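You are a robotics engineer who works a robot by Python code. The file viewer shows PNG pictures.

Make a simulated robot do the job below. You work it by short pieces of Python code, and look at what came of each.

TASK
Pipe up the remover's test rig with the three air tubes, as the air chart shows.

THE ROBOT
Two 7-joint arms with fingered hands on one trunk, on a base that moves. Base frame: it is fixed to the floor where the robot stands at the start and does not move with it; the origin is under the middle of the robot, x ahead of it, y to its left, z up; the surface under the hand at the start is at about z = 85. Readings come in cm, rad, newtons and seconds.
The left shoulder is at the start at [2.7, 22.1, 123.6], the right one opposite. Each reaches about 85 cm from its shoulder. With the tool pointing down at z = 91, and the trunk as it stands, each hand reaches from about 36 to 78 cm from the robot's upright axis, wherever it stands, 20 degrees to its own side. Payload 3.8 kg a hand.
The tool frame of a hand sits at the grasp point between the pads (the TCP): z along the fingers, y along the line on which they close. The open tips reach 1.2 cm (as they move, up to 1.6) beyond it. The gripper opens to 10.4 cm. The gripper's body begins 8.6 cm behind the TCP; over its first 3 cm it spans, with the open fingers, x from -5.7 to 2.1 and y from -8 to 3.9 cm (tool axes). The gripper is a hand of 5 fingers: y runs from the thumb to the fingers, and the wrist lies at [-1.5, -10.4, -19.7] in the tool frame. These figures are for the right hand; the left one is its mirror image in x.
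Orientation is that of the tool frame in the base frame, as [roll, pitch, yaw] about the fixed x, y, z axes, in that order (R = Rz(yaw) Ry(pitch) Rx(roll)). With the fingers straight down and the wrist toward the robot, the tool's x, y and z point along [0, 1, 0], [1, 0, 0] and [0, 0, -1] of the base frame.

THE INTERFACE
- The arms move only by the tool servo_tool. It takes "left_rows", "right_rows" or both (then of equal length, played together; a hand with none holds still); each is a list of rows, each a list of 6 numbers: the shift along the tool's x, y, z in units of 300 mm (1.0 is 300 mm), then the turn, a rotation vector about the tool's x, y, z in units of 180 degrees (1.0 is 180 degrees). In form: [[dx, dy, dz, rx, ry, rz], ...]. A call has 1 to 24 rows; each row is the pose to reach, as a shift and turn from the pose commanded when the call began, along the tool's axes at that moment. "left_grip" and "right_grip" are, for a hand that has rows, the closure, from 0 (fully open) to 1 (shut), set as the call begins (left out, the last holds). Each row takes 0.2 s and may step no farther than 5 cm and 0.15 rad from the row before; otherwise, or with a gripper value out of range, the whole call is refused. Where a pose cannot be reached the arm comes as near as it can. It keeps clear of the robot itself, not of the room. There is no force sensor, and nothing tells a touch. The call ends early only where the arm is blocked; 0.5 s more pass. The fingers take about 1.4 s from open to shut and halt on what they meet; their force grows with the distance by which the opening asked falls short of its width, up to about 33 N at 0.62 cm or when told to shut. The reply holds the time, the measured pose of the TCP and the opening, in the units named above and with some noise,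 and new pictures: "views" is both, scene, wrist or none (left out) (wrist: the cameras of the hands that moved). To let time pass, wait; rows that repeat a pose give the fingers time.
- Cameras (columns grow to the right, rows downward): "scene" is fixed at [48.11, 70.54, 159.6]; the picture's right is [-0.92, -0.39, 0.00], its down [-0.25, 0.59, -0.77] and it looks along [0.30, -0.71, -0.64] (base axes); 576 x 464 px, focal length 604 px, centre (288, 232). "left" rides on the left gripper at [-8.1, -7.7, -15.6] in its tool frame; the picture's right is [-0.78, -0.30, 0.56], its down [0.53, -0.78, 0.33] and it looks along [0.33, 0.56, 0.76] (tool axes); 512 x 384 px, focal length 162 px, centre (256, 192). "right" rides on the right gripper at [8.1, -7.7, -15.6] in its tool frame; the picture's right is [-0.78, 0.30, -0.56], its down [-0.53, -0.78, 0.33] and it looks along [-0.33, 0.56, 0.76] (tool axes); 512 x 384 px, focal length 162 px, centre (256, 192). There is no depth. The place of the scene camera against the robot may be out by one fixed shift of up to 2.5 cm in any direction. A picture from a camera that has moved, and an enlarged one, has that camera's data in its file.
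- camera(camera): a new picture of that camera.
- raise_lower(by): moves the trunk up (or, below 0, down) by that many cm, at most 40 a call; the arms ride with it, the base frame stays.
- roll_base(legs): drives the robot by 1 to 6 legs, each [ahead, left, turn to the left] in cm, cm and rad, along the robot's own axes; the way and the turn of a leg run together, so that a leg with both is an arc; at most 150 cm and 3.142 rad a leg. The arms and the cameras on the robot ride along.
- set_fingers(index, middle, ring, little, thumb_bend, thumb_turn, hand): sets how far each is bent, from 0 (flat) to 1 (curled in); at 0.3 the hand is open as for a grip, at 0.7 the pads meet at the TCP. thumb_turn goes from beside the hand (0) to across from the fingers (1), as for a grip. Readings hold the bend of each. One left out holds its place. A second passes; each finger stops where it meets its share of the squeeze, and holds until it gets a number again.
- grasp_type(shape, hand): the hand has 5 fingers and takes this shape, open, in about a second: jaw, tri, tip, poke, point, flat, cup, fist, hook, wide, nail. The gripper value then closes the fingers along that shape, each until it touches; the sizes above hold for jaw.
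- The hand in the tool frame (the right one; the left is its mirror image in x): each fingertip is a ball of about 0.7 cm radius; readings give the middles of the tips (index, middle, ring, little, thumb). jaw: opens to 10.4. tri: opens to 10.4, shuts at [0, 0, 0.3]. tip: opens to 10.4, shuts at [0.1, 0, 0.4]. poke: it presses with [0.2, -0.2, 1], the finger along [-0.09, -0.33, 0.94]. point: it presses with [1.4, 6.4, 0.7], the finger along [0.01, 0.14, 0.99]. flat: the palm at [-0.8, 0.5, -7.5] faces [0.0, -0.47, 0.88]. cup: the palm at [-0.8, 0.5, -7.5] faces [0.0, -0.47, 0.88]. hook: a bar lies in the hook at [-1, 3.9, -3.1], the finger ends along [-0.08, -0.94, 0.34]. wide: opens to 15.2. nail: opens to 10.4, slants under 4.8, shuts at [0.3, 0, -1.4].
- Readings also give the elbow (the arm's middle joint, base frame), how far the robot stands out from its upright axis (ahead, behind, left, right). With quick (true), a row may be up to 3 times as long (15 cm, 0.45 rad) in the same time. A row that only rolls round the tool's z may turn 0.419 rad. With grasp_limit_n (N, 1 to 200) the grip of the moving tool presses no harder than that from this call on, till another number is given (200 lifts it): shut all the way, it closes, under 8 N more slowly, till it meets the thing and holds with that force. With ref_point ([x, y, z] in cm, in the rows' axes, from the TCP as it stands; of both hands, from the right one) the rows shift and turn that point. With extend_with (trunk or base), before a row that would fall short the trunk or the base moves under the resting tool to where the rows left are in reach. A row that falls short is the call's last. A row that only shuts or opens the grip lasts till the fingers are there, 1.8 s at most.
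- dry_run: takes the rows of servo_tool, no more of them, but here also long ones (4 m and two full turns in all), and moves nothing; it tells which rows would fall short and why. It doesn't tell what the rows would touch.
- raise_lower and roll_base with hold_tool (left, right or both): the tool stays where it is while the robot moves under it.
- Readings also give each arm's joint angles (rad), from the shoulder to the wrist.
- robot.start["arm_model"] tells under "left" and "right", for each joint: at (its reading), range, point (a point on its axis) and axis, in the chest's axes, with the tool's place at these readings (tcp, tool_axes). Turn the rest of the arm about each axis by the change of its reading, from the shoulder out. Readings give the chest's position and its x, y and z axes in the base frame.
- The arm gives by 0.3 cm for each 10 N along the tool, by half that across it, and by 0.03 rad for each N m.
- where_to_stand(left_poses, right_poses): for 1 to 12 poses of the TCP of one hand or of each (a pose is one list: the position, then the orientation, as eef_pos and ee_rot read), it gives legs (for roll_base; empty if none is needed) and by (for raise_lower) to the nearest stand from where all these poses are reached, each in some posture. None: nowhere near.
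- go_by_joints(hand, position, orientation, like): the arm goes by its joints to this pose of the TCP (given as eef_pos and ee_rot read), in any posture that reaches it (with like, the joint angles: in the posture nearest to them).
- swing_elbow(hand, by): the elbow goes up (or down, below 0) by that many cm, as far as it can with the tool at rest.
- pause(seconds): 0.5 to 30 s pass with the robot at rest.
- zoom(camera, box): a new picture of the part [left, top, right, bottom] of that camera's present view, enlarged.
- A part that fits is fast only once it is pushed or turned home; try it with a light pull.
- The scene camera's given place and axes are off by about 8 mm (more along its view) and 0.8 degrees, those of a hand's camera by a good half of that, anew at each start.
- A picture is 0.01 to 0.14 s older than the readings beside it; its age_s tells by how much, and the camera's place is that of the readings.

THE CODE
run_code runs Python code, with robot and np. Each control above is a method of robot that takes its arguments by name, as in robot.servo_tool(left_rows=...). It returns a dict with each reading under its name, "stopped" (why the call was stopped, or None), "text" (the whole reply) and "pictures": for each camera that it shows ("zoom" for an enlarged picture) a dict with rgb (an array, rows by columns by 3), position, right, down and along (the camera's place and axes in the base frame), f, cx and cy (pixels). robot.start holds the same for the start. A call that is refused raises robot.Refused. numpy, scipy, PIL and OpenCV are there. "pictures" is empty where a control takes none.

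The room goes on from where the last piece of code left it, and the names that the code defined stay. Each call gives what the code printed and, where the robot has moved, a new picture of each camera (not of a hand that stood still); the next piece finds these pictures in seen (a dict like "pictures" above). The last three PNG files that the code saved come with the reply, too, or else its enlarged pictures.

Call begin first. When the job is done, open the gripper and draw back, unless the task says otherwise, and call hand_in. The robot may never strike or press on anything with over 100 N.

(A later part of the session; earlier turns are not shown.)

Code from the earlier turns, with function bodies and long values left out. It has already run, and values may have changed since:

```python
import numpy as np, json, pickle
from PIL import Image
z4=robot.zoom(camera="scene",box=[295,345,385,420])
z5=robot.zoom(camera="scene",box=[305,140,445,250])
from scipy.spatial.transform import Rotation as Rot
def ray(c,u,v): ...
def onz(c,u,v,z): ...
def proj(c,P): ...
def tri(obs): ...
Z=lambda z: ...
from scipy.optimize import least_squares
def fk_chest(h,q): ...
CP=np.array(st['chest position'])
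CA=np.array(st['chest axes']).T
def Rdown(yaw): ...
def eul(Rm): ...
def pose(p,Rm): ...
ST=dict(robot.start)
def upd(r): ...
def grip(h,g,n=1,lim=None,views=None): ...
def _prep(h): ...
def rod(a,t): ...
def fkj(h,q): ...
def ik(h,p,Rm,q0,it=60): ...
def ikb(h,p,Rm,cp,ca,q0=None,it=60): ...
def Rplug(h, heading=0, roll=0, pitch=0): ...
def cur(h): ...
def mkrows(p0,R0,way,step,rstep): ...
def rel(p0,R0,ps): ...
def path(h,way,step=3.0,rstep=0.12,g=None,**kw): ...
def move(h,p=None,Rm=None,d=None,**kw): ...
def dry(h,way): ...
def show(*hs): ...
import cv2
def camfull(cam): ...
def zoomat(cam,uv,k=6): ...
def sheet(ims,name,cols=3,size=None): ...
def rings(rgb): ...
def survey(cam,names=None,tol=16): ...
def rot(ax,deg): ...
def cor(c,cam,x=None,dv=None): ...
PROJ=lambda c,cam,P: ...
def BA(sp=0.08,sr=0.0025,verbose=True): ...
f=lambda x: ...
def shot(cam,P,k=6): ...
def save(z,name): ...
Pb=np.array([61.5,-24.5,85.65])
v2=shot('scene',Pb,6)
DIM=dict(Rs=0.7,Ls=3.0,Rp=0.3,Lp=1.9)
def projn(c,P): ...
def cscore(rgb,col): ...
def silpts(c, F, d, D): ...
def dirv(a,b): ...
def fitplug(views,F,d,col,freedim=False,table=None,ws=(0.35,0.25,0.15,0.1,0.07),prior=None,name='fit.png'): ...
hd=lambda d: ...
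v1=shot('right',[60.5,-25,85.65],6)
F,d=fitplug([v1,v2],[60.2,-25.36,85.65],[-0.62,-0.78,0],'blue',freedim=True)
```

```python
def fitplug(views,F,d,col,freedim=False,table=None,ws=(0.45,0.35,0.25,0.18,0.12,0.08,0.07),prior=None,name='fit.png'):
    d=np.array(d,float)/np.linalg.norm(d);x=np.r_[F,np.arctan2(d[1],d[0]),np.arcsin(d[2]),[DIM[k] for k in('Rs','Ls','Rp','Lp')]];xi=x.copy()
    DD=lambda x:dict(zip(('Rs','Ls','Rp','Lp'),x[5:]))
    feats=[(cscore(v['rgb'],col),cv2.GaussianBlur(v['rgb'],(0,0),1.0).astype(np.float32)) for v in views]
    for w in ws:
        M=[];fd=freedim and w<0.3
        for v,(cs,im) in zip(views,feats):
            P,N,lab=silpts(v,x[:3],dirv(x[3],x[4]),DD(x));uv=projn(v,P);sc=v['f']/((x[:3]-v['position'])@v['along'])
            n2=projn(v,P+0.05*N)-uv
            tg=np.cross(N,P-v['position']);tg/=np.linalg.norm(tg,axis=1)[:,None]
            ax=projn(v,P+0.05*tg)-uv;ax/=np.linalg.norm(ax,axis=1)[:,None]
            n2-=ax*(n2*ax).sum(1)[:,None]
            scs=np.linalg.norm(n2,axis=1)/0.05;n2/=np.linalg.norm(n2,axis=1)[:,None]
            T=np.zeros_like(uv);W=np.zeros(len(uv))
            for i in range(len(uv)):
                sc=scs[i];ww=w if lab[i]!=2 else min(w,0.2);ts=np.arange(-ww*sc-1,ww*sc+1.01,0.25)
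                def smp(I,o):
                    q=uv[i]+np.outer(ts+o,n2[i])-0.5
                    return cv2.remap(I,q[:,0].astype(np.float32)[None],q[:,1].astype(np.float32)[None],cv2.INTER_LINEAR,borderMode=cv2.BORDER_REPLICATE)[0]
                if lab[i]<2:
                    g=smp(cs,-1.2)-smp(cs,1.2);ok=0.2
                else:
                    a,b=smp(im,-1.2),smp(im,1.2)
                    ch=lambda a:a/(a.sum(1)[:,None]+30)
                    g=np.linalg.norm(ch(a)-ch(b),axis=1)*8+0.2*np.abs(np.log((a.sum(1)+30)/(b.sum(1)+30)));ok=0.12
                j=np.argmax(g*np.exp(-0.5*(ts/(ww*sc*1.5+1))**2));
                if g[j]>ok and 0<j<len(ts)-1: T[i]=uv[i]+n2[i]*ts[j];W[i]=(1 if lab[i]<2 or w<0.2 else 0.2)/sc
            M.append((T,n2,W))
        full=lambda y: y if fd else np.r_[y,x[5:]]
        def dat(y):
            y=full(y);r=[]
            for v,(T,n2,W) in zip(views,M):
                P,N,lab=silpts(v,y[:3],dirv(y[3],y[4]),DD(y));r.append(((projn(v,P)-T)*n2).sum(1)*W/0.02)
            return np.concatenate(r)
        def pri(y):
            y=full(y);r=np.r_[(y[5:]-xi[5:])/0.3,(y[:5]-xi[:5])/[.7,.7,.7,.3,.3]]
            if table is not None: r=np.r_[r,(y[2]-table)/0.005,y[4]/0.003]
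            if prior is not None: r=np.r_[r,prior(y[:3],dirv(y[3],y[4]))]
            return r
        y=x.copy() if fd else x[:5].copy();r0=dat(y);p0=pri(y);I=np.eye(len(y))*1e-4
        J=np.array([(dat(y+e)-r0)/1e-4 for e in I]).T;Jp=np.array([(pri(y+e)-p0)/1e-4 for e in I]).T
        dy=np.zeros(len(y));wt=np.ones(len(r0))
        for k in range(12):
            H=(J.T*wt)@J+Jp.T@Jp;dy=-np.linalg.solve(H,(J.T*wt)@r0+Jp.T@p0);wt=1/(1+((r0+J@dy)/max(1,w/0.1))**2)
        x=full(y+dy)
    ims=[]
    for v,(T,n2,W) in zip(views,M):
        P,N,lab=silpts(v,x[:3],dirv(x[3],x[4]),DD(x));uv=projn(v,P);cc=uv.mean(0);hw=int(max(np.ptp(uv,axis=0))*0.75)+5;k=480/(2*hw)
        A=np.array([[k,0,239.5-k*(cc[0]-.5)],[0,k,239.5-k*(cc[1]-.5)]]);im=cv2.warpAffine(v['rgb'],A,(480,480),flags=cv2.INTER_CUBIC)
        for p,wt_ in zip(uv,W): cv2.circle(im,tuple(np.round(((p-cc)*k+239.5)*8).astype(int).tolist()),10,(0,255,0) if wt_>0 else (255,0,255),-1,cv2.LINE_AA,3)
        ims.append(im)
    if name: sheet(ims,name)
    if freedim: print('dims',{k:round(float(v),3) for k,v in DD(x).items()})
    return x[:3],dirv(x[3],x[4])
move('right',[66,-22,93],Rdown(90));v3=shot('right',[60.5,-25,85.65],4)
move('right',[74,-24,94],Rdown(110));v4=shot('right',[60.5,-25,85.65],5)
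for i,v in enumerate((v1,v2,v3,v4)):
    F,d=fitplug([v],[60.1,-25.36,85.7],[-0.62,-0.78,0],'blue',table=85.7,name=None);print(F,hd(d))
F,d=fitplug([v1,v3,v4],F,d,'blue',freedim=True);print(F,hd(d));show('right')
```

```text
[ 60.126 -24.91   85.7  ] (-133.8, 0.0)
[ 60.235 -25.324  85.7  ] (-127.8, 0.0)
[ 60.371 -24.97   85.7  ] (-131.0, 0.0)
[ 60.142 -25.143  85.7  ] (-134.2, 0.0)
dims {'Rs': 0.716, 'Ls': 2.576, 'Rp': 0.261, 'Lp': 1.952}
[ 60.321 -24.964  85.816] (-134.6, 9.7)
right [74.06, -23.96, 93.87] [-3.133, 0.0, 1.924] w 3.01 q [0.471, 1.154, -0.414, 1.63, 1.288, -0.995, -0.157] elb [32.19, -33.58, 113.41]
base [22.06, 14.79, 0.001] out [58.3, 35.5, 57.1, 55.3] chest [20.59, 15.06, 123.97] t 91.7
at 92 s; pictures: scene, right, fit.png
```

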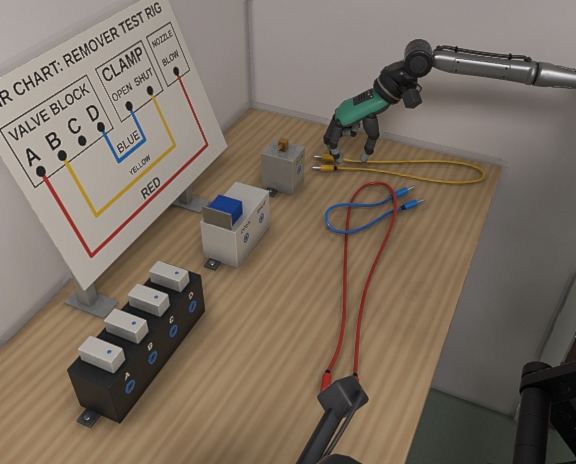

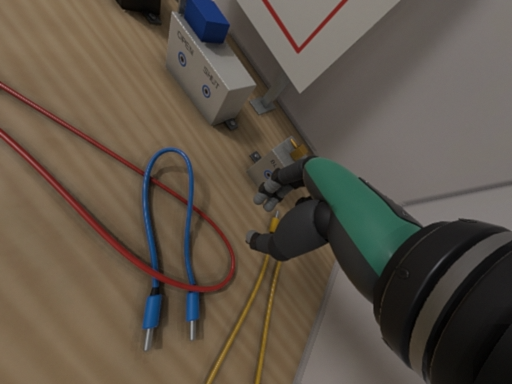

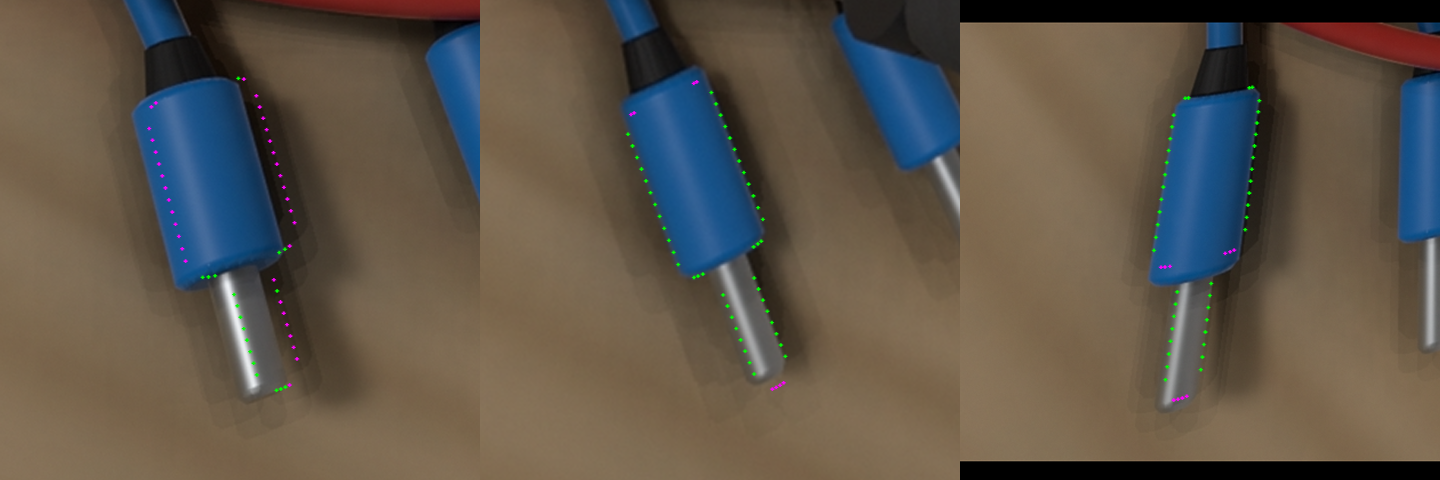

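```python
DIM.update(Rs=0.7,Ls=2.7,Rp=0.3,Lp=2.0)
v2b=shot('scene',[60.5,-25,85.65],6)
res_=[];ims=[]
for i,v in enumerate((v1,v2,v2b,v3,v4)):
    F,d=fitplug([v],[60.2,-25.2,85.7],dirv(np.radians(-130),0),'blue',prior=lambda F,d:[(F[2]-85.7)/0.005],freedim=True,name='t.png');print(F,hd(d));ims.append(np.array(Image.open('t.png')))
    res_.append((v,F,d))
sheet(ims,'t.png')
for nm,s in (('back',-2.7),('front',0),('tip',2)):
    print(nm,tri([(v,*projn(v,F+d*s)) for v,F,d in res_]),tri([(v,*projn(v,F+d*s)) for v,F,d in res_ if v['cam']=='right']))
```

```text
dims {'Rs': 0.721, 'Ls': 2.796, 'Rp': 0.256, 'Lp': 1.888}
[ 60.144 -24.912  85.7  ] (-134.9, 13.5)
dims {'Rs': 0.687, 'Ls': 2.782, 'Rp': 0.3, 'Lp': 1.998}
[ 60.33  -25.199  85.7  ] (-130.1, 2.3)
dims {'Rs': 0.688, 'Ls': 2.756, 'Rp': 0.222, 'Lp': 1.971}
[ 60.35  -25.279  85.7  ] (-130.9, 5.2)
dims {'Rs': 0.702, 'Ls': 2.756, 'Rp': 0.268, 'Lp': 2.007}
[ 60.403 -24.954  85.7  ] (-129.7, -2.0)
dims {'Rs': 0.715, 'Ls': 2.785, 'Rp': 0.265, 'Lp': 1.953}
[ 60.151 -25.145  85.7  ] (-134.1, 2.2)
back (array([ 62.052, -23.084,  85.59 ]), [0.14, 0.03, 0.03, 0.17, 0.12]) (array([ 62.05 , -23.104,  85.457]), [0.12, 0.17, 0.13])
front (array([ 60.258, -24.939,  85.928]), [0.14, 0.04, 0.05, 0.15, 0.16]) (array([ 60.231, -24.944,  85.925]), [0.12, 0.18, 0.14])
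tip (array([ 58.94 , -26.308,  86.167]), [0.17, 0.08, 0.07, 0.19, 0.17]) (array([ 58.905, -26.323,  86.138]), [0.13, 0.22, 0.15])
at 92 s; pictures: t.png
```

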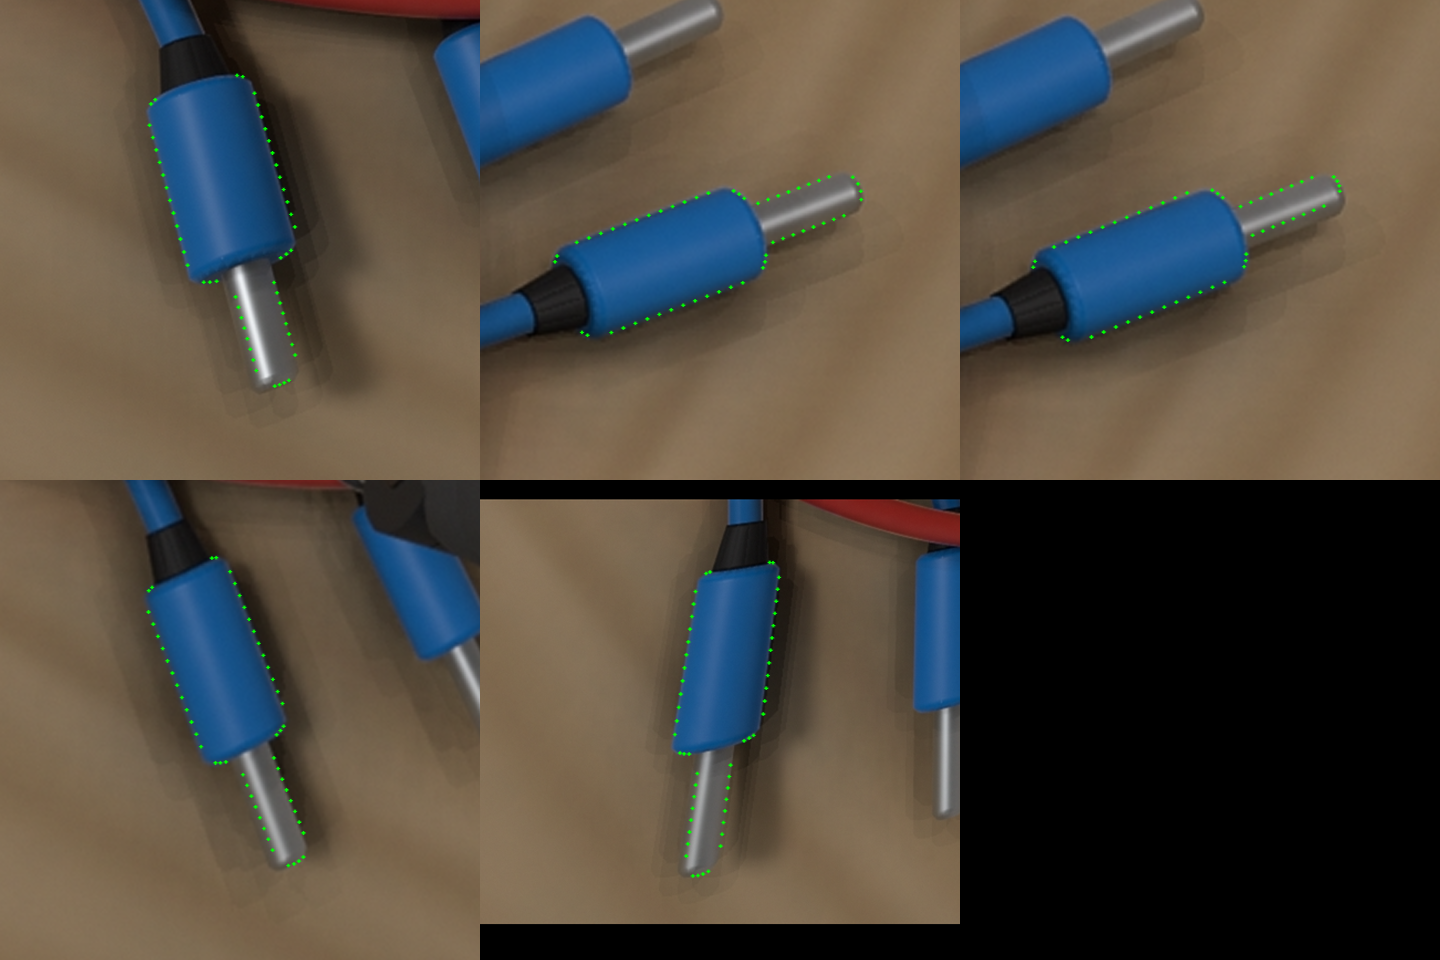

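```python
DIM.update(Rs=0.7,Ls=2.78,Rp=0.29,Lp=2.0)
def chest(bx,by,th,dz=0):
    Rz=rot('z',th);return np.array([bx,by,0])+Rz@(CP+[-0.07,0,dz]),Rz@CA
pb2=np.array([61.35,-23.8,86.2])
for b in ((22,15,-20),(22,15,-30),(24,12,-25),(26,10,-15),(26,10,0),(26,15,-35)):
    cp,ca=chest(*b);out=[]
    for p,hh in ((pb2,-133),(pb2+[-6,-6,8],-133),(pb2+[-8,0,26],-120)):
        q,e,m,P=ikb('left',p,Rplug('left',hh),cp,ca);out.append((round(e,1),round(m,2),round(q[3],2),P[3].round(0).tolist()))
    print(b,out)
print(robot.where_to_stand(left_poses=[pose(pb2,Rplug('left',-133))])['text'])
```

```text
(22, 15, -20) [(np.float64(0.0), np.float64(0.14), np.float64(0.93), [51.0, 17.0, 110.0]), (np.float64(7.0), np.float64(0.0), np.float64(0.81), [50.0, 13.0, 116.0]), (np.float64(0.0), np.float64(0.09), np.float64(1.21), [52.0, 15.0, 131.0])]
(22, 15, -30) [(np.float64(0.0), np.float64(0.38), np.float64(1.16), [55.0, 17.0, 109.0]), (np.float64(0.0), np.float64(0.16), np.float64(1.03), [53.0, 11.0, 115.0]), (np.float64(0.0), np.float64(0.29), np.float64(1.38), [56.0, 14.0, 132.0])]
(24, 12, -25) [(np.float64(0.0), np.float64(0.38), np.float64(1.28), [56.0, 17.0, 108.0]), (np.float64(0.0), np.float64(0.15), np.float64(1.17), [55.0, 11.0, 115.0]), (np.float64(0.0), np.float64(0.27), np.float64(1.48), [57.0, 13.0, 133.0])]
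(26, 10, -15) [(np.float64(0.0), np.float64(0.24), np.float64(1.26), [55.0, 17.0, 108.0]), (np.float64(0.0), np.float64(0.01), np.float64(1.17), [54.0, 11.0, 114.0]), (np.float64(0.0), np.float64(0.13), np.float64(1.48), [56.0, 14.0, 134.0])]
(26, 10, 0) [(np.float64(3.7), np.float64(0.0), np.float64(1.02), [49.0, 18.0, 108.0]), (np.float64(16.8), np.float64(0.0), np.float64(1.06), [51.0, 18.0, 112.0]), (np.float64(6.6), np.float64(0.0), np.float64(1.34), [52.0, 18.0, 134.0])]
(26, 15, -35) [(np.float64(0.0), np.float64(0.47), np.float64(1.34), [60.0, 17.0, 107.0]), (np.float64(0.0), np.float64(0.24), np.float64(1.2), [58.0, 10.0, 115.0]), (np.float64(0.0), np.float64(0.33), np.float64(1.49), [60.0, 12.0, 134.0])]
legs: [[7.5, -7.5, 0.0]]
by: -10.0
at 92 s; pictures: scene
```

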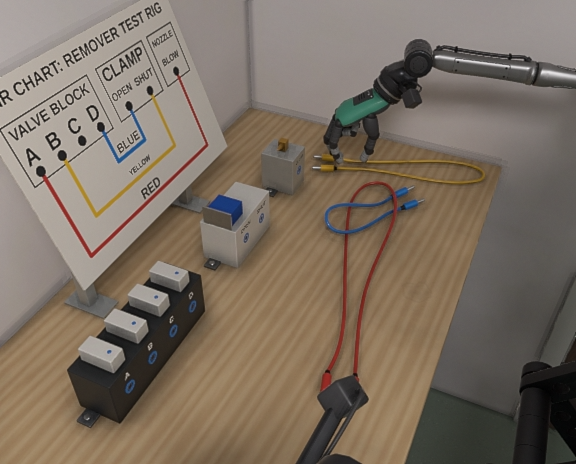

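```python
path('right',[([70,-22,104],Rdown(90)),([46,-22,106],Rdown(50))]);show('right')
move('left',[63,24,104],Rdown(85));show('left')
r=upd(robot.roll_base(legs=[[2,-1,-0.49]]));show()
```

```text
path off 10.67052950888568 0.29845240631836506 time: 94.1
Traceback (most recent call last):
  File "code22", line 2, in <module>
    path('right',[([70,-22,104],Rdown(90)),([46,-22,106],Rdown(50))]);show('right')
    ~~~~^^^^^^^^^^^^^^^^^^^^^^^^^^^^^^^^^^^^^^^^^^^^^^^^^^^^^^^^^^^^^
  File "code9", line 23, in path
    print('path off',err,er,r['text'].split('\n')[0]);raise RuntimeError('path fell short: '+r['text'])
                                                      ^^^^^^^^^^^^^^^^^^^^^^^^^^^^^^^^^^^^^^^^^^^^^^^^^
RuntimeError: path fell short: time: 94.1
left_eef_pos: [61.96, 56.83, 105.9]
left_ee_rot: [-3.139, 0.008, 1.569]
left_grip_width: 1.64
left_shape: tri
left_bend: [0.64, 0.64, 0.95, 0.96, 0.64, 1.0]
left_fingertips: [[-0.88, 1.44, 0.47], [0.82, 1.61, 0.48], [2.51, -0.63, -5.43], [3.6, -0.8, -6.14], [0.01, -1.59, 0.39]]
left_joint angles: [1.618, 1.847, -1.501, 2.166, 1.391, -1.009, 0.375]
left_elbow: [19.23, 65.89, 123.81]
right_eef_pos: [56.63, -22.13, 105.08]
right_ee_rot: [-3.14, -0.008, 1.171]
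right_grip_width: 3.01
right_shape: tri
right_bend: [0.58, 0.58, 0.95, 0.96, 0.58, 1.0]
right_fingertips: [[0.89, 2.18, 0.36], [-0.96, 2.26, 0.41], [-2.4, -0.61, -5.54], [-3.63, -0.79, -6.12], [-0.06, -2.33, 0.34]]
right_joint angles: [0.595, 2.171, -0.677, 2.51, 1.157, -0.841, 1.325]
right_elbow: [18.59, -32.36, 137.8]
right hand out of reach, approached as far as the arm can: row 10 (row 10: joint 4 at its end (1 is at the shoulder); short by 2.7 cm and 0.07 rad)
right joints allow a turn about the tool's z of: [0.0, -0.349]
trunk travel left (down, up): [-31.0, 14.6]
robot x, y, heading: [22.06, 14.79, 0.001]
stands out: [45.4, 35.5, 57.1, 55.0]
chest position: [20.67, 14.89, 123.94]
chest axes: [[0.9983, 0.0005, -0.0576], [-0.0005, 1.0, 0.0001], [0.0576, -0.0001, 0.9983]]
at 94 s; pictures: scene, right
```

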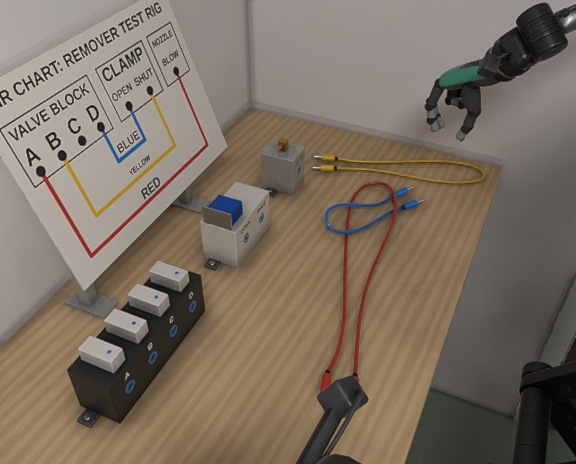

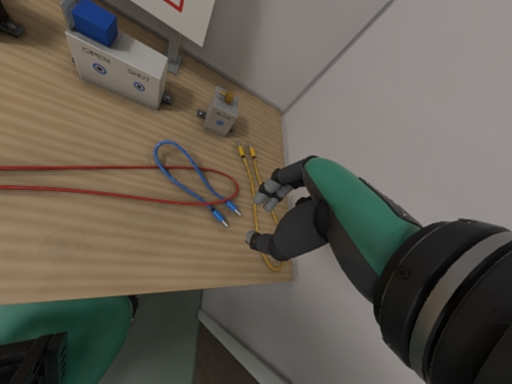

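```python
move('left',[64,24,103],Rdown(85));show('left')
r=upd(robot.roll_base(legs=[[2,0,-0.49]]));show()
```

```text
left [63.85, 23.98, 103.12] [-3.134, -0.003, 1.485] w 1.64 q [1.566, 0.901, -1.536, 2.297, 0.911, -1.431, 1.349] elb [45.22, 58.09, 122.39]
base [22.06, 14.79, 0.001] out [47.5, 35.5, 48.7, 55.1] chest [20.7, 14.96, 123.95] t 96.9
left [65.21, 2.59, 102.84] [3.141, 0.003, 0.993] w 1.64 q [1.562, 0.906, -1.538, 2.302, 0.901, -1.424, 1.354] elb [64.67, 41.74, 122.36]
right [37.04, -34.56, 105.09] [-3.138, -0.006, 0.681] w 3.01 q [0.597, 2.173, -0.672, 2.51, 1.168, -0.841, 1.318] elb [-0.98, -25.99, 137.54]
base [24.05, 14.39, -0.49] out [47.5, 32.0, 48.9, 54.9] chest [22.81, 15.03, 123.84] t 98.7
at 99 s; pictures: scene, right, left
```

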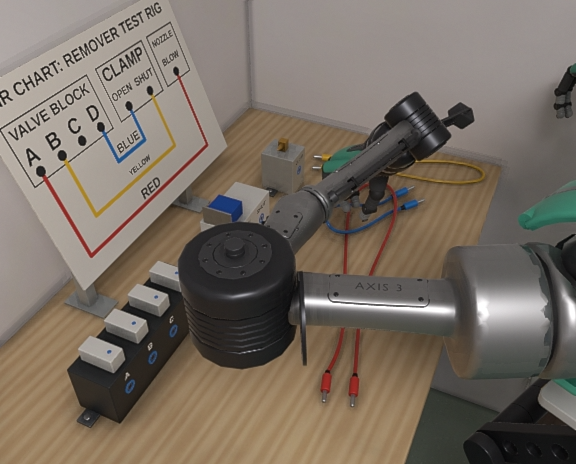

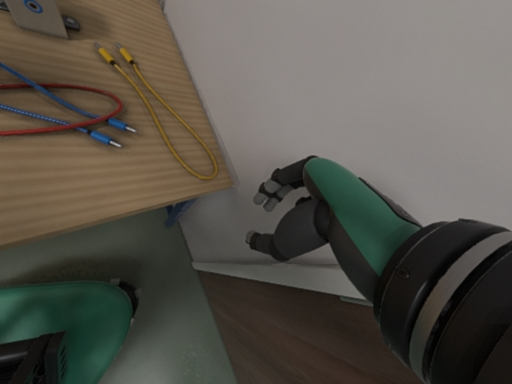

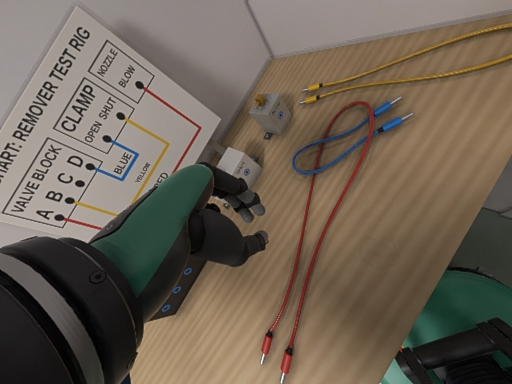

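```python
CMD={}
def go(h,way,**kw):
    # like path, but rows are taken from the tracked commanded pose
    p0,R0=CMD[h] if CMD.get(h) else cur(h)
    step=kw.pop('step',3.0);rstep=kw.pop('rstep',0.12);g=kw.pop('g',None);tol=kw.pop('tol',1.0)
    ps=mkrows(p0,R0,way,step,rstep)
    while ps:
        ch,ps=ps[:24],ps[24:]
        a={h+'_rows':rel(p0,R0,ch)};a.update(kw)
        if g is not None: a[h+'_grip']=float(g)
        r=upd(robot.servo_tool(**a));p0,R0=ch[-1];CMD[h]=(p0,R0)
        pm,Rm=cur(h);err=np.linalg.norm(pm-p0);er=np.linalg.norm(Rot.from_matrix(Rm.T@R0).as_rotvec())
        if r.get('stopped') or err>tol or er>0.08 or 'out of reach' in r['text']:
            CMD[h]=None;raise RuntimeError('fell short %.2f %.3f: '%(err,er)+str(r.get('stopped'))+' '.join(l for l in r['text'].split('\n') if 'reach' in l))
    return r
def mv(h,p=None,Rm=None,d=None,**kw):
    p0,R0=CMD[h] if CMD.get(h) else cur(h)
    if p is None: p=p0+(np.array(d) if d is not None else 0)
    return go(h,[(np.array(p,float),R0 if Rm is None else Rm)],**kw)
def err(h):
    p,Rm=cur(h);return (p-CMD[h][0]).round(2),Rot.from_matrix(Rm@CMD[h][1].T).as_rotvec().round(3)
go('left',[([61.4,-23.8,98],Rplug('left',-134)),([61.4,-23.8,90],Rplug('left',-134))],g=0.75)
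print(err('left'));show('left');print(ST['left_fingertips'])
va=shot('left',[60.8,-24.4,85.8],4);vb=shot('right',[60.8,-24.4,85.8],6)
F,d=fitplug([va],[60.25,-24.95,85.9],dirv(np.radians(-134),0.1),'blue',prior=lambda F,d:[(F[2]-85.9)/0.01,(d[2]-0.11)/0.02]);print(F,hd(d))
sheet([va['rgb'],vb['rgb']],'s.png')
```

```text
(array([-0.07,  0.  ,  0.02]), array([-0.001,  0.006,  0.004]))
left [61.33, -23.8, 90.02] [-3.138, 0.005, 0.807] w 2.67 q [1.379, -0.012, -1.684, 1.283, 0.745, -1.126, 1.251] elb [59.83, 16.62, 116.31]
base [24.04, 14.38, -0.49] out [57.1, 32.0, 32.9, 55.0] chest [22.88, 14.98, 123.79] t 102.4
[[-0.95, 2.03, 0.37], [1.02, 2.07, 0.36], [2.51, -0.63, -5.43], [3.6, -0.8, -6.14], [-0.02, -2.19, 0.33]]
[ 60.154 -24.858  85.899] (-134.4, 7.5)
at 102 s; pictures: scene, left, fit.png, s.png
```

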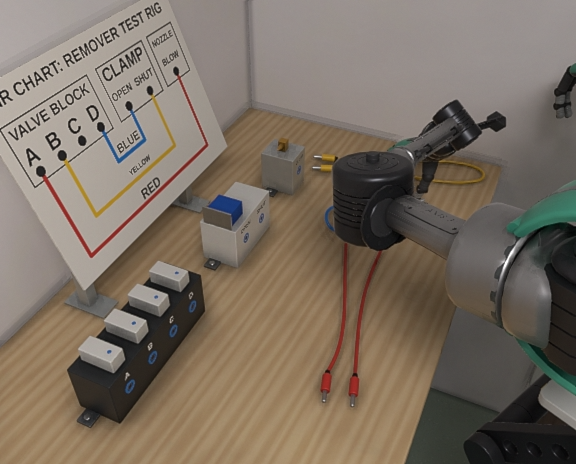

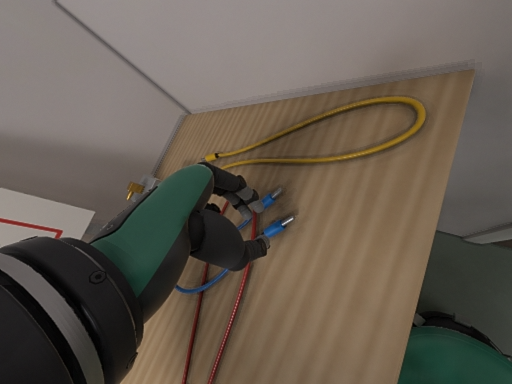

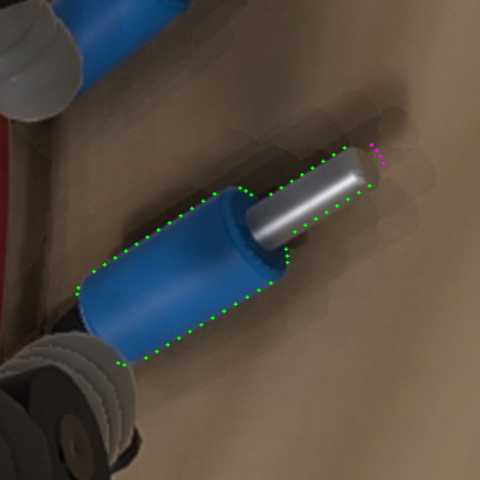

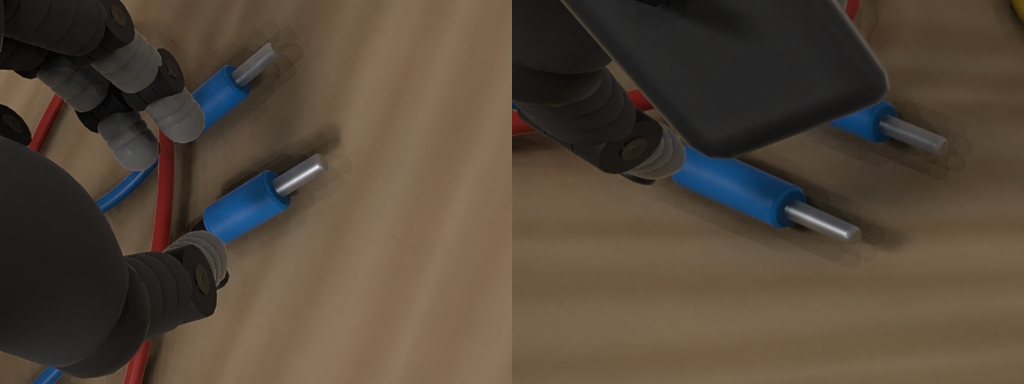

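```python
mv('left',[61.32,-23.76,87.2],Rplug('left',-134.3,0,10),step=1.5);print(err('left'))
for z in (86.6,86.3,86.15):
    mv('left',[61.32,-23.76,z]);print(z,err('left'),ST['left_fingertips'][:2],ST['left_fingertips'][4])
va=shot('left',[60.8,-24.4,85.8],4);vb=shot('right',[60.8,-24.4,85.8],6)
sheet([va['rgb'],vb['rgb']],'s.png')
```

```text
(array([ 0.05, -0.06,  0.18]), array([-0.001,  0.002,  0.002]))
86.6 (array([-0.03, -0.08,  0.2 ]), array([-0.001,  0.002,  0.002])) [[-0.95, 2.03, 0.37], [1.02, 2.07, 0.36]] [-0.02, -2.19, 0.33]
86.3 (array([-0.11,  0.  ,  0.19]), array([-0.001,  0.002,  0.002])) [[-0.95, 2.03, 0.37], [1.02, 2.07, 0.36]] [-0.02, -2.19, 0.33]
86.15 (array([0.  , 0.03, 0.19]), array([-0.002, -0.002,  0.003])) [[-0.95, 2.03, 0.37], [0.79, 1.9, 0.38]] [-0.02, -2.19, 0.33]
at 107 s; pictures: scene, left, s.png
```

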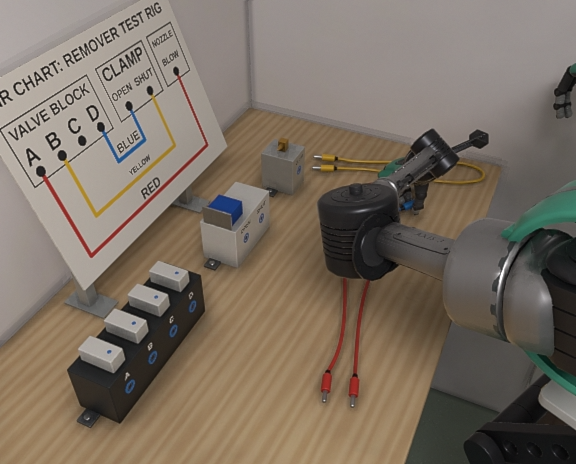

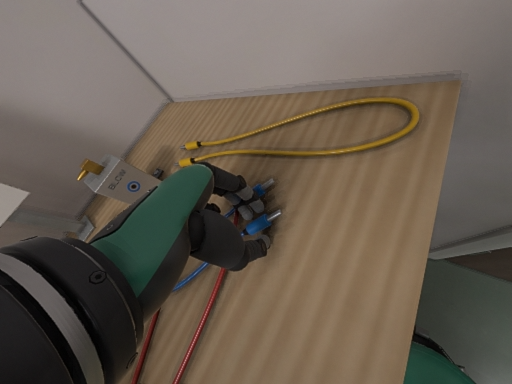

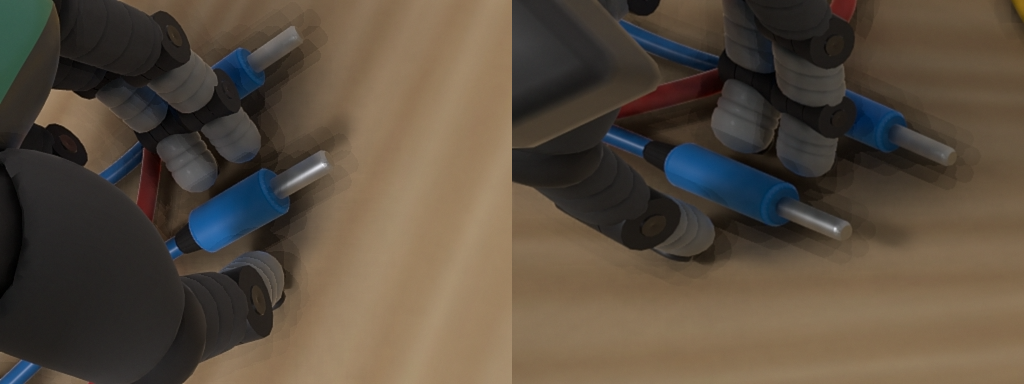

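```python
mv('left',d=[0,0,-0.08])
grip('left',1.0);print(err('left'),ST['left_grip_width'],ST['left_fingertips'])
va=shot('left',[60.8,-24.4,85.8],4);vb=shot('right',[60.8,-24.4,85.8],6)
mv('left',d=[0,0,2.4],step=0.8);print(err('left'),ST['left_grip_width'],ST['left_fingertips'])
vc=shot('left',[60.8,-24.4,88.2],4);vd=shot('right',[60.8,-24.4,88.2],6)
sheet([va['rgb'],vb['rgb'],vc['rgb'],vd['rgb']],'s.png',cols=2)
```

```text
(array([-0.08,  0.08,  0.05]), array([-0.   ,  0.001,  0.003])) 0.72 [[-1.1, 0.66, 0.41], [0.52, 1.02, 0.2], [2.53, -0.68, -5.79], [3.62, -0.8, -6.41], [0.04, -1.3, 0.25]]
(array([0.05, 0.21, 0.13]), array([0.   , 0.004, 0.004])) 0.54 [[-0.64, 0.8, 0.37], [0.83, 0.96, 0.3], [2.51, -0.38, -6.62], [3.66, -0.48, -7.16], [0.23, -1.22, 0.28]]
at 111 s; pictures: scene, left, s.png
```

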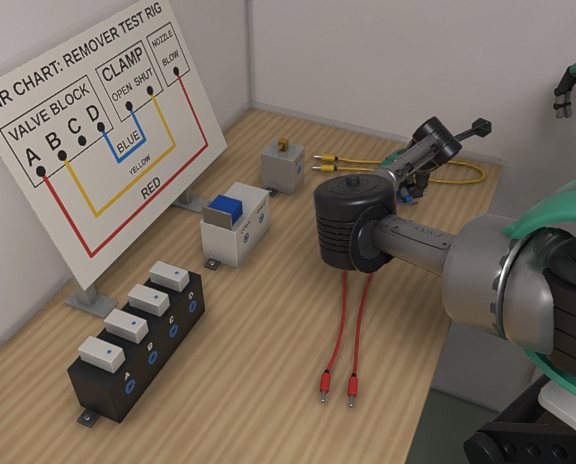

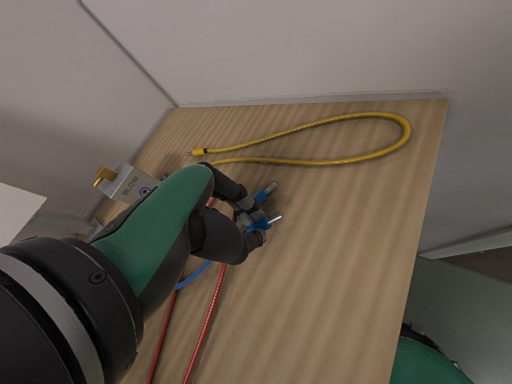

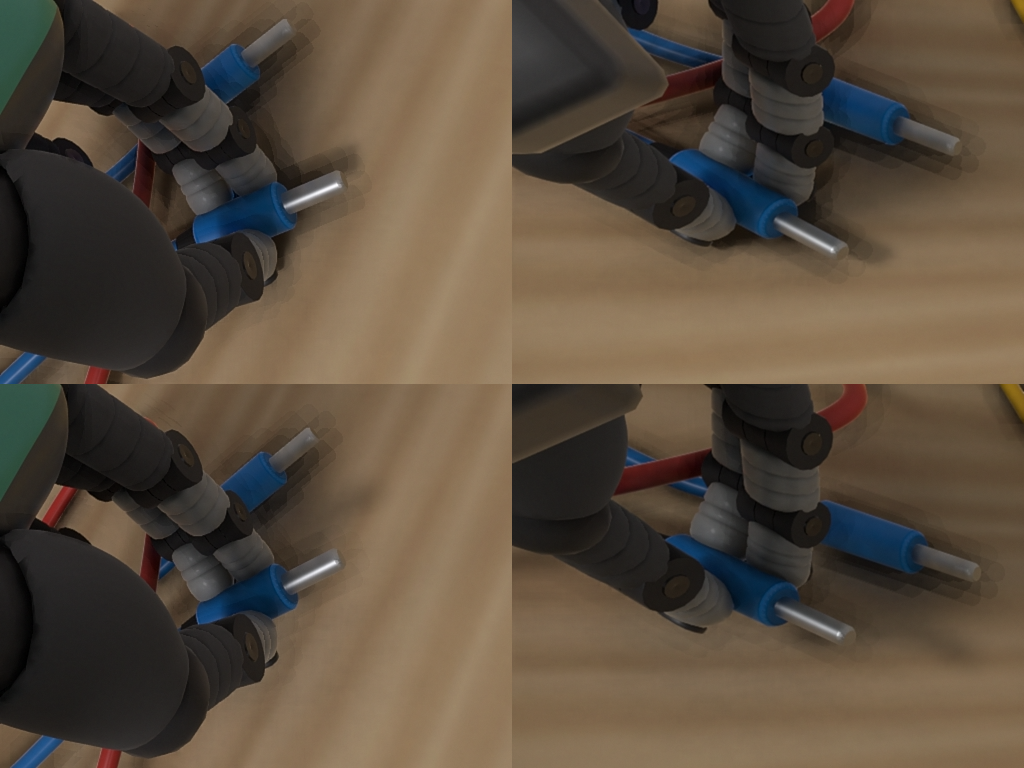

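```python
def intool(h,F,d):
    p,Rm=cur(h);return Rm.T@(F-p),Rm.T@d
p,Rm=cur('left')
print(tri([(vc,335,558-384),(vd,850-512,635-384)]))
tip,_=tri([(vc,335,558-384),(vd,850-512,635-384)]);fr,_=tri([(vc,287,583-384),(vd,785-512,606-384)])
d0=(tip-fr)/np.linalg.norm(tip-fr)
F,d=fitplug([vc,vd],fr,d0,'blue');print(F,hd(d),intool('left',F,d))
print(ST['left_fingertips'],ST['left_bend'])
upd(robot.pause(seconds=2));print(ST['left_fingertips'],ST['left_bend'],ST['left_grip_width'])
```

```text
(array([ 58.847, -25.667,  88.32 ]), [0.01, 0.01])
[ 59.899 -24.343  88.508] (-141.5, 20.8) (array([-1.552, -0.505,  0.372]), array([-0.975, -0.122, -0.186]))
[[-0.64, 0.8, 0.37], [0.83, 0.96, 0.3], [2.51, -0.38, -6.62], [3.66, -0.48, -7.16], [0.23, -1.22, 0.28]] [0.69, 0.69, 1.0, 1.0, 0.65, 1.0]
[[-0.64, 0.8, 0.37], [0.83, 0.96, 0.3], [2.51, -0.38, -6.62], [3.66, -0.48, -7.16], [0.19, -1.3, 0.18]] [0.69, 0.69, 1.0, 1.0, 0.65, 1.0] 0.54
at 113 s; pictures: scene, fit.png
```

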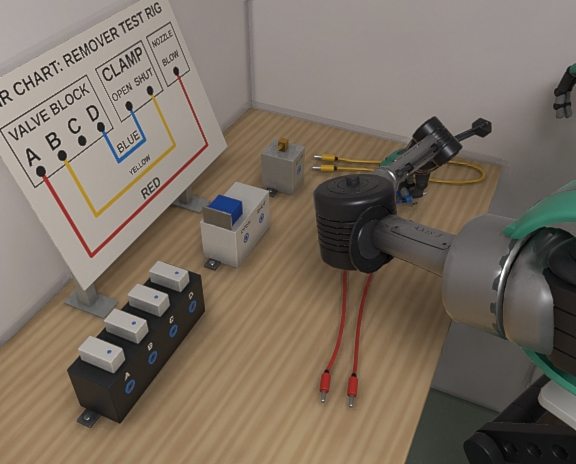

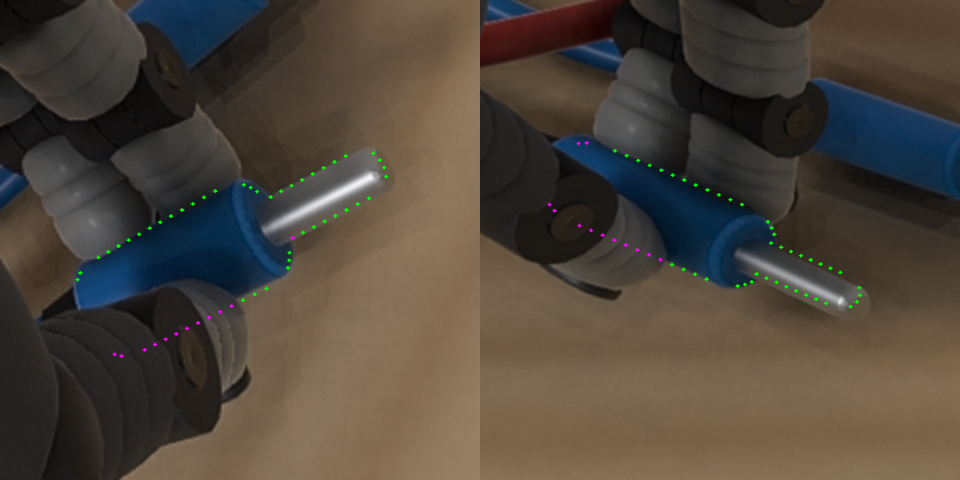

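```python
go('left',[([58,-27,94],Rplug('left',-128,0,10)),([60,-27,104],Rplug('left',-110,0,10))],step=2)
print(ST['left_grip_width'],ST['left_fingertips']);show('left')
z=shot('right',[65,-20,92],2);save(z,'s.png')
```

```text
0.0 [[-0.91, 0.36, 0.49], [0.94, 0.66, 0.36], [2.59, -0.68, -5.71], [3.58, -0.8, -6.21], [-0.02, -0.48, 0.24]]
left [59.84, -26.89, 104.13] [-3.14, 0.175, 1.223] w 0.0 q [1.573, -0.124, -1.518, 1.262, 0.857, -1.436, 1.618] elb [58.74, 13.6, 122.08]
base [24.04, 14.38, -0.49] out [55.7, 32.0, 32.9, 55.0] chest [22.87, 14.98, 123.81] t 115.0
at 115 s; pictures: scene, left, s.png
```

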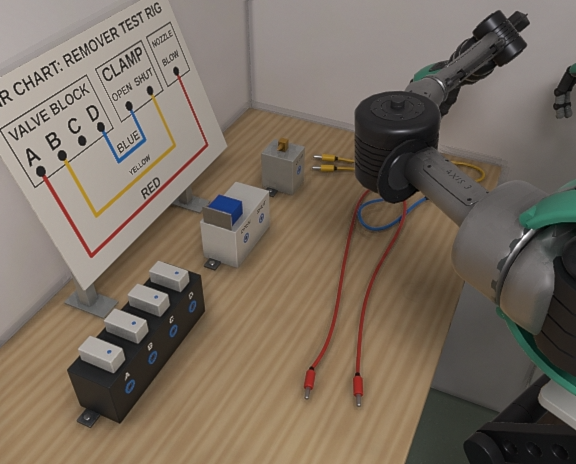

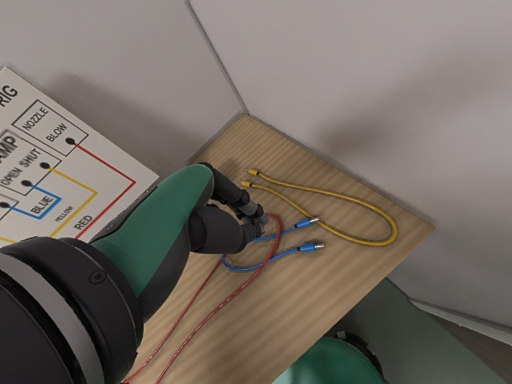

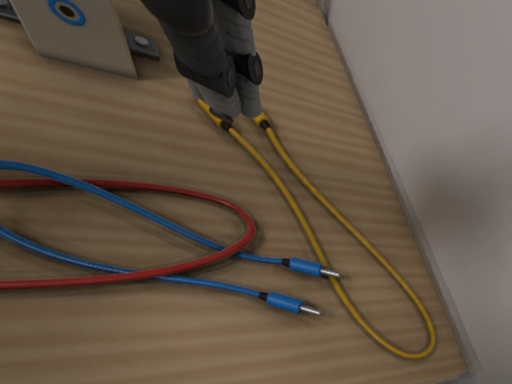

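```python
grip('left',0.75)
c=cor(camfull('left'),'left')
print(onz(c,323,247,85.6),onz(c,314,247,85.6),onz(c,303,248,85.6),'b1',onz(c,318,220,85.6),onz(c,310,221,85.6),onz(c,298,225,85.6))
Pp=onz(c,310,247,85.6)
va=shot('left',Pp,6);vb=shot('right',Pp,6)
tip=onz(c,323,247,85.6);fr=onz(c,314,247,85.6)
sheet([va['rgb'],vb['rgb']],'s.png')
F,d=fitplug([va,vb],fr,onz(c,323,247,85.6)-onz(c,303,248,85.6),'blue');print(F,hd(d))
```

```text
[ 55.845 -31.324  85.6  ] [ 56.964 -30.12   85.6  ] [ 58.265 -28.439  85.6  ] b1 [ 59.999 -34.712  85.6  ] [ 61.009 -33.464  85.6  ] [ 62.211 -31.115  85.6  ]
[ 56.831 -30.269  86.248] (-126.2, 10.9)
at 116 s; pictures: scene, left, s.png, fit.png
```

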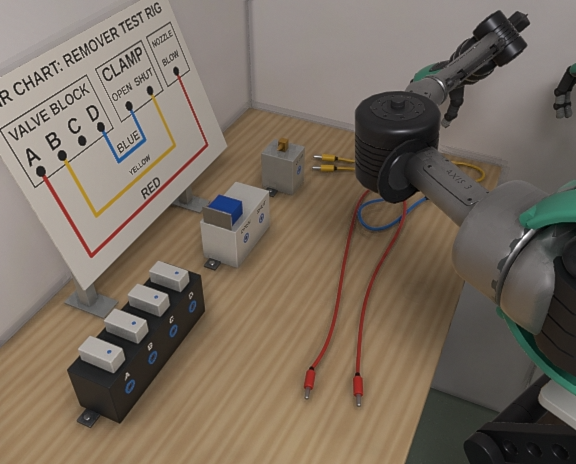

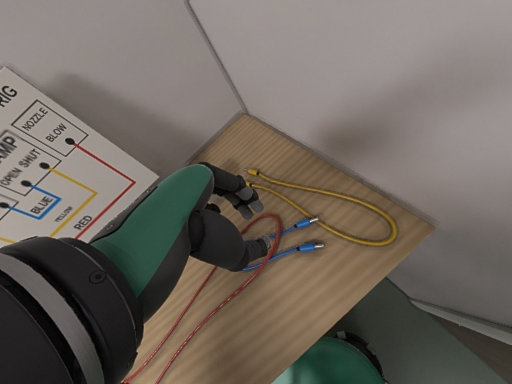

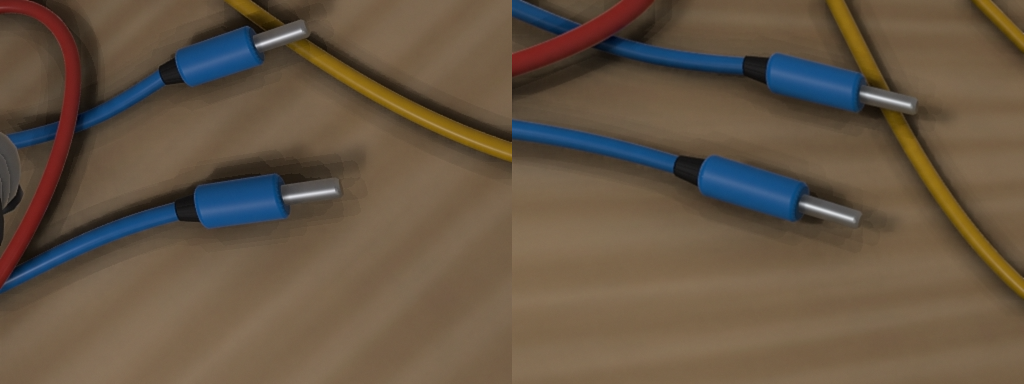

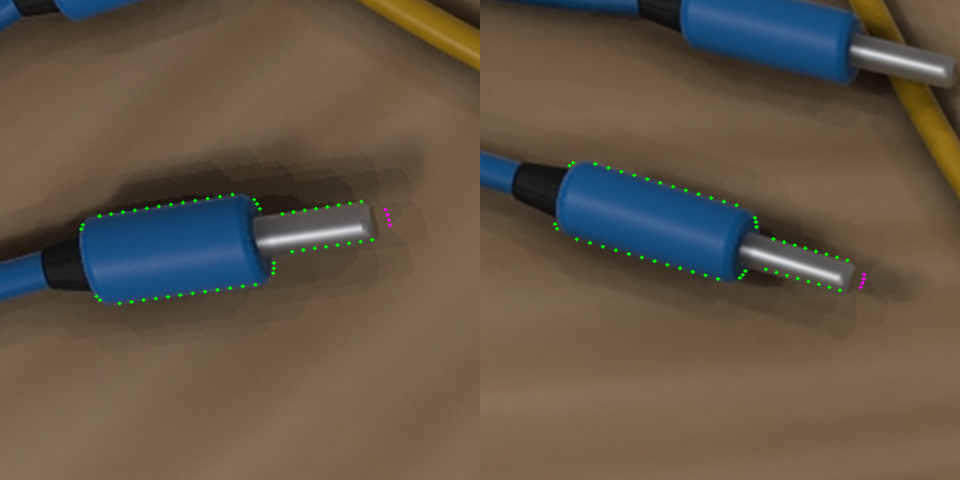

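```python
def tabprior(F,d):
    zb=F[2]-2.7*d[2];return [(min(zb,F[2])-85.62)/0.03,(d[2]-0.06)/0.05]
mv('left',[57.9,-28.8,90],Rplug('left',-126,0,4));print(err('left'))
vc=shot('left',[57.3,-29.6,85.8],4)
F,d=fitplug([vc],[56.9,-30.15,85.8],dirv(np.radians(-126),0.08),'blue',prior=tabprior,name=None);print(F,hd(d))
vd=shot('right',[57.3,-29.6,85.8],6)
F2,d2=fitplug([vc,va,vb],F,d,'blue');print(F2,hd(d2));show('left')
```

```text
(array([-0.12,  0.17, -0.16]), array([0.003, 0.008, 0.004]))
[ 56.874 -30.151  85.96 ] (-125.0, 7.4)
[ 56.921 -30.165  86.145] (-127.4, 19.3)
left [57.78, -28.63, 89.84] [-3.133, 0.072, 0.947] w 2.7 q [1.309, -0.223, -1.616, 1.054, 0.675, -1.176, 1.358] elb [55.41, 12.35, 114.58]
base [24.05, 14.38, -0.49] out [56.2, 32.0, 32.9, 55.0] chest [22.78, 15.04, 123.74] t 117.7
at 118 s; pictures: scene, left, fit.png
```

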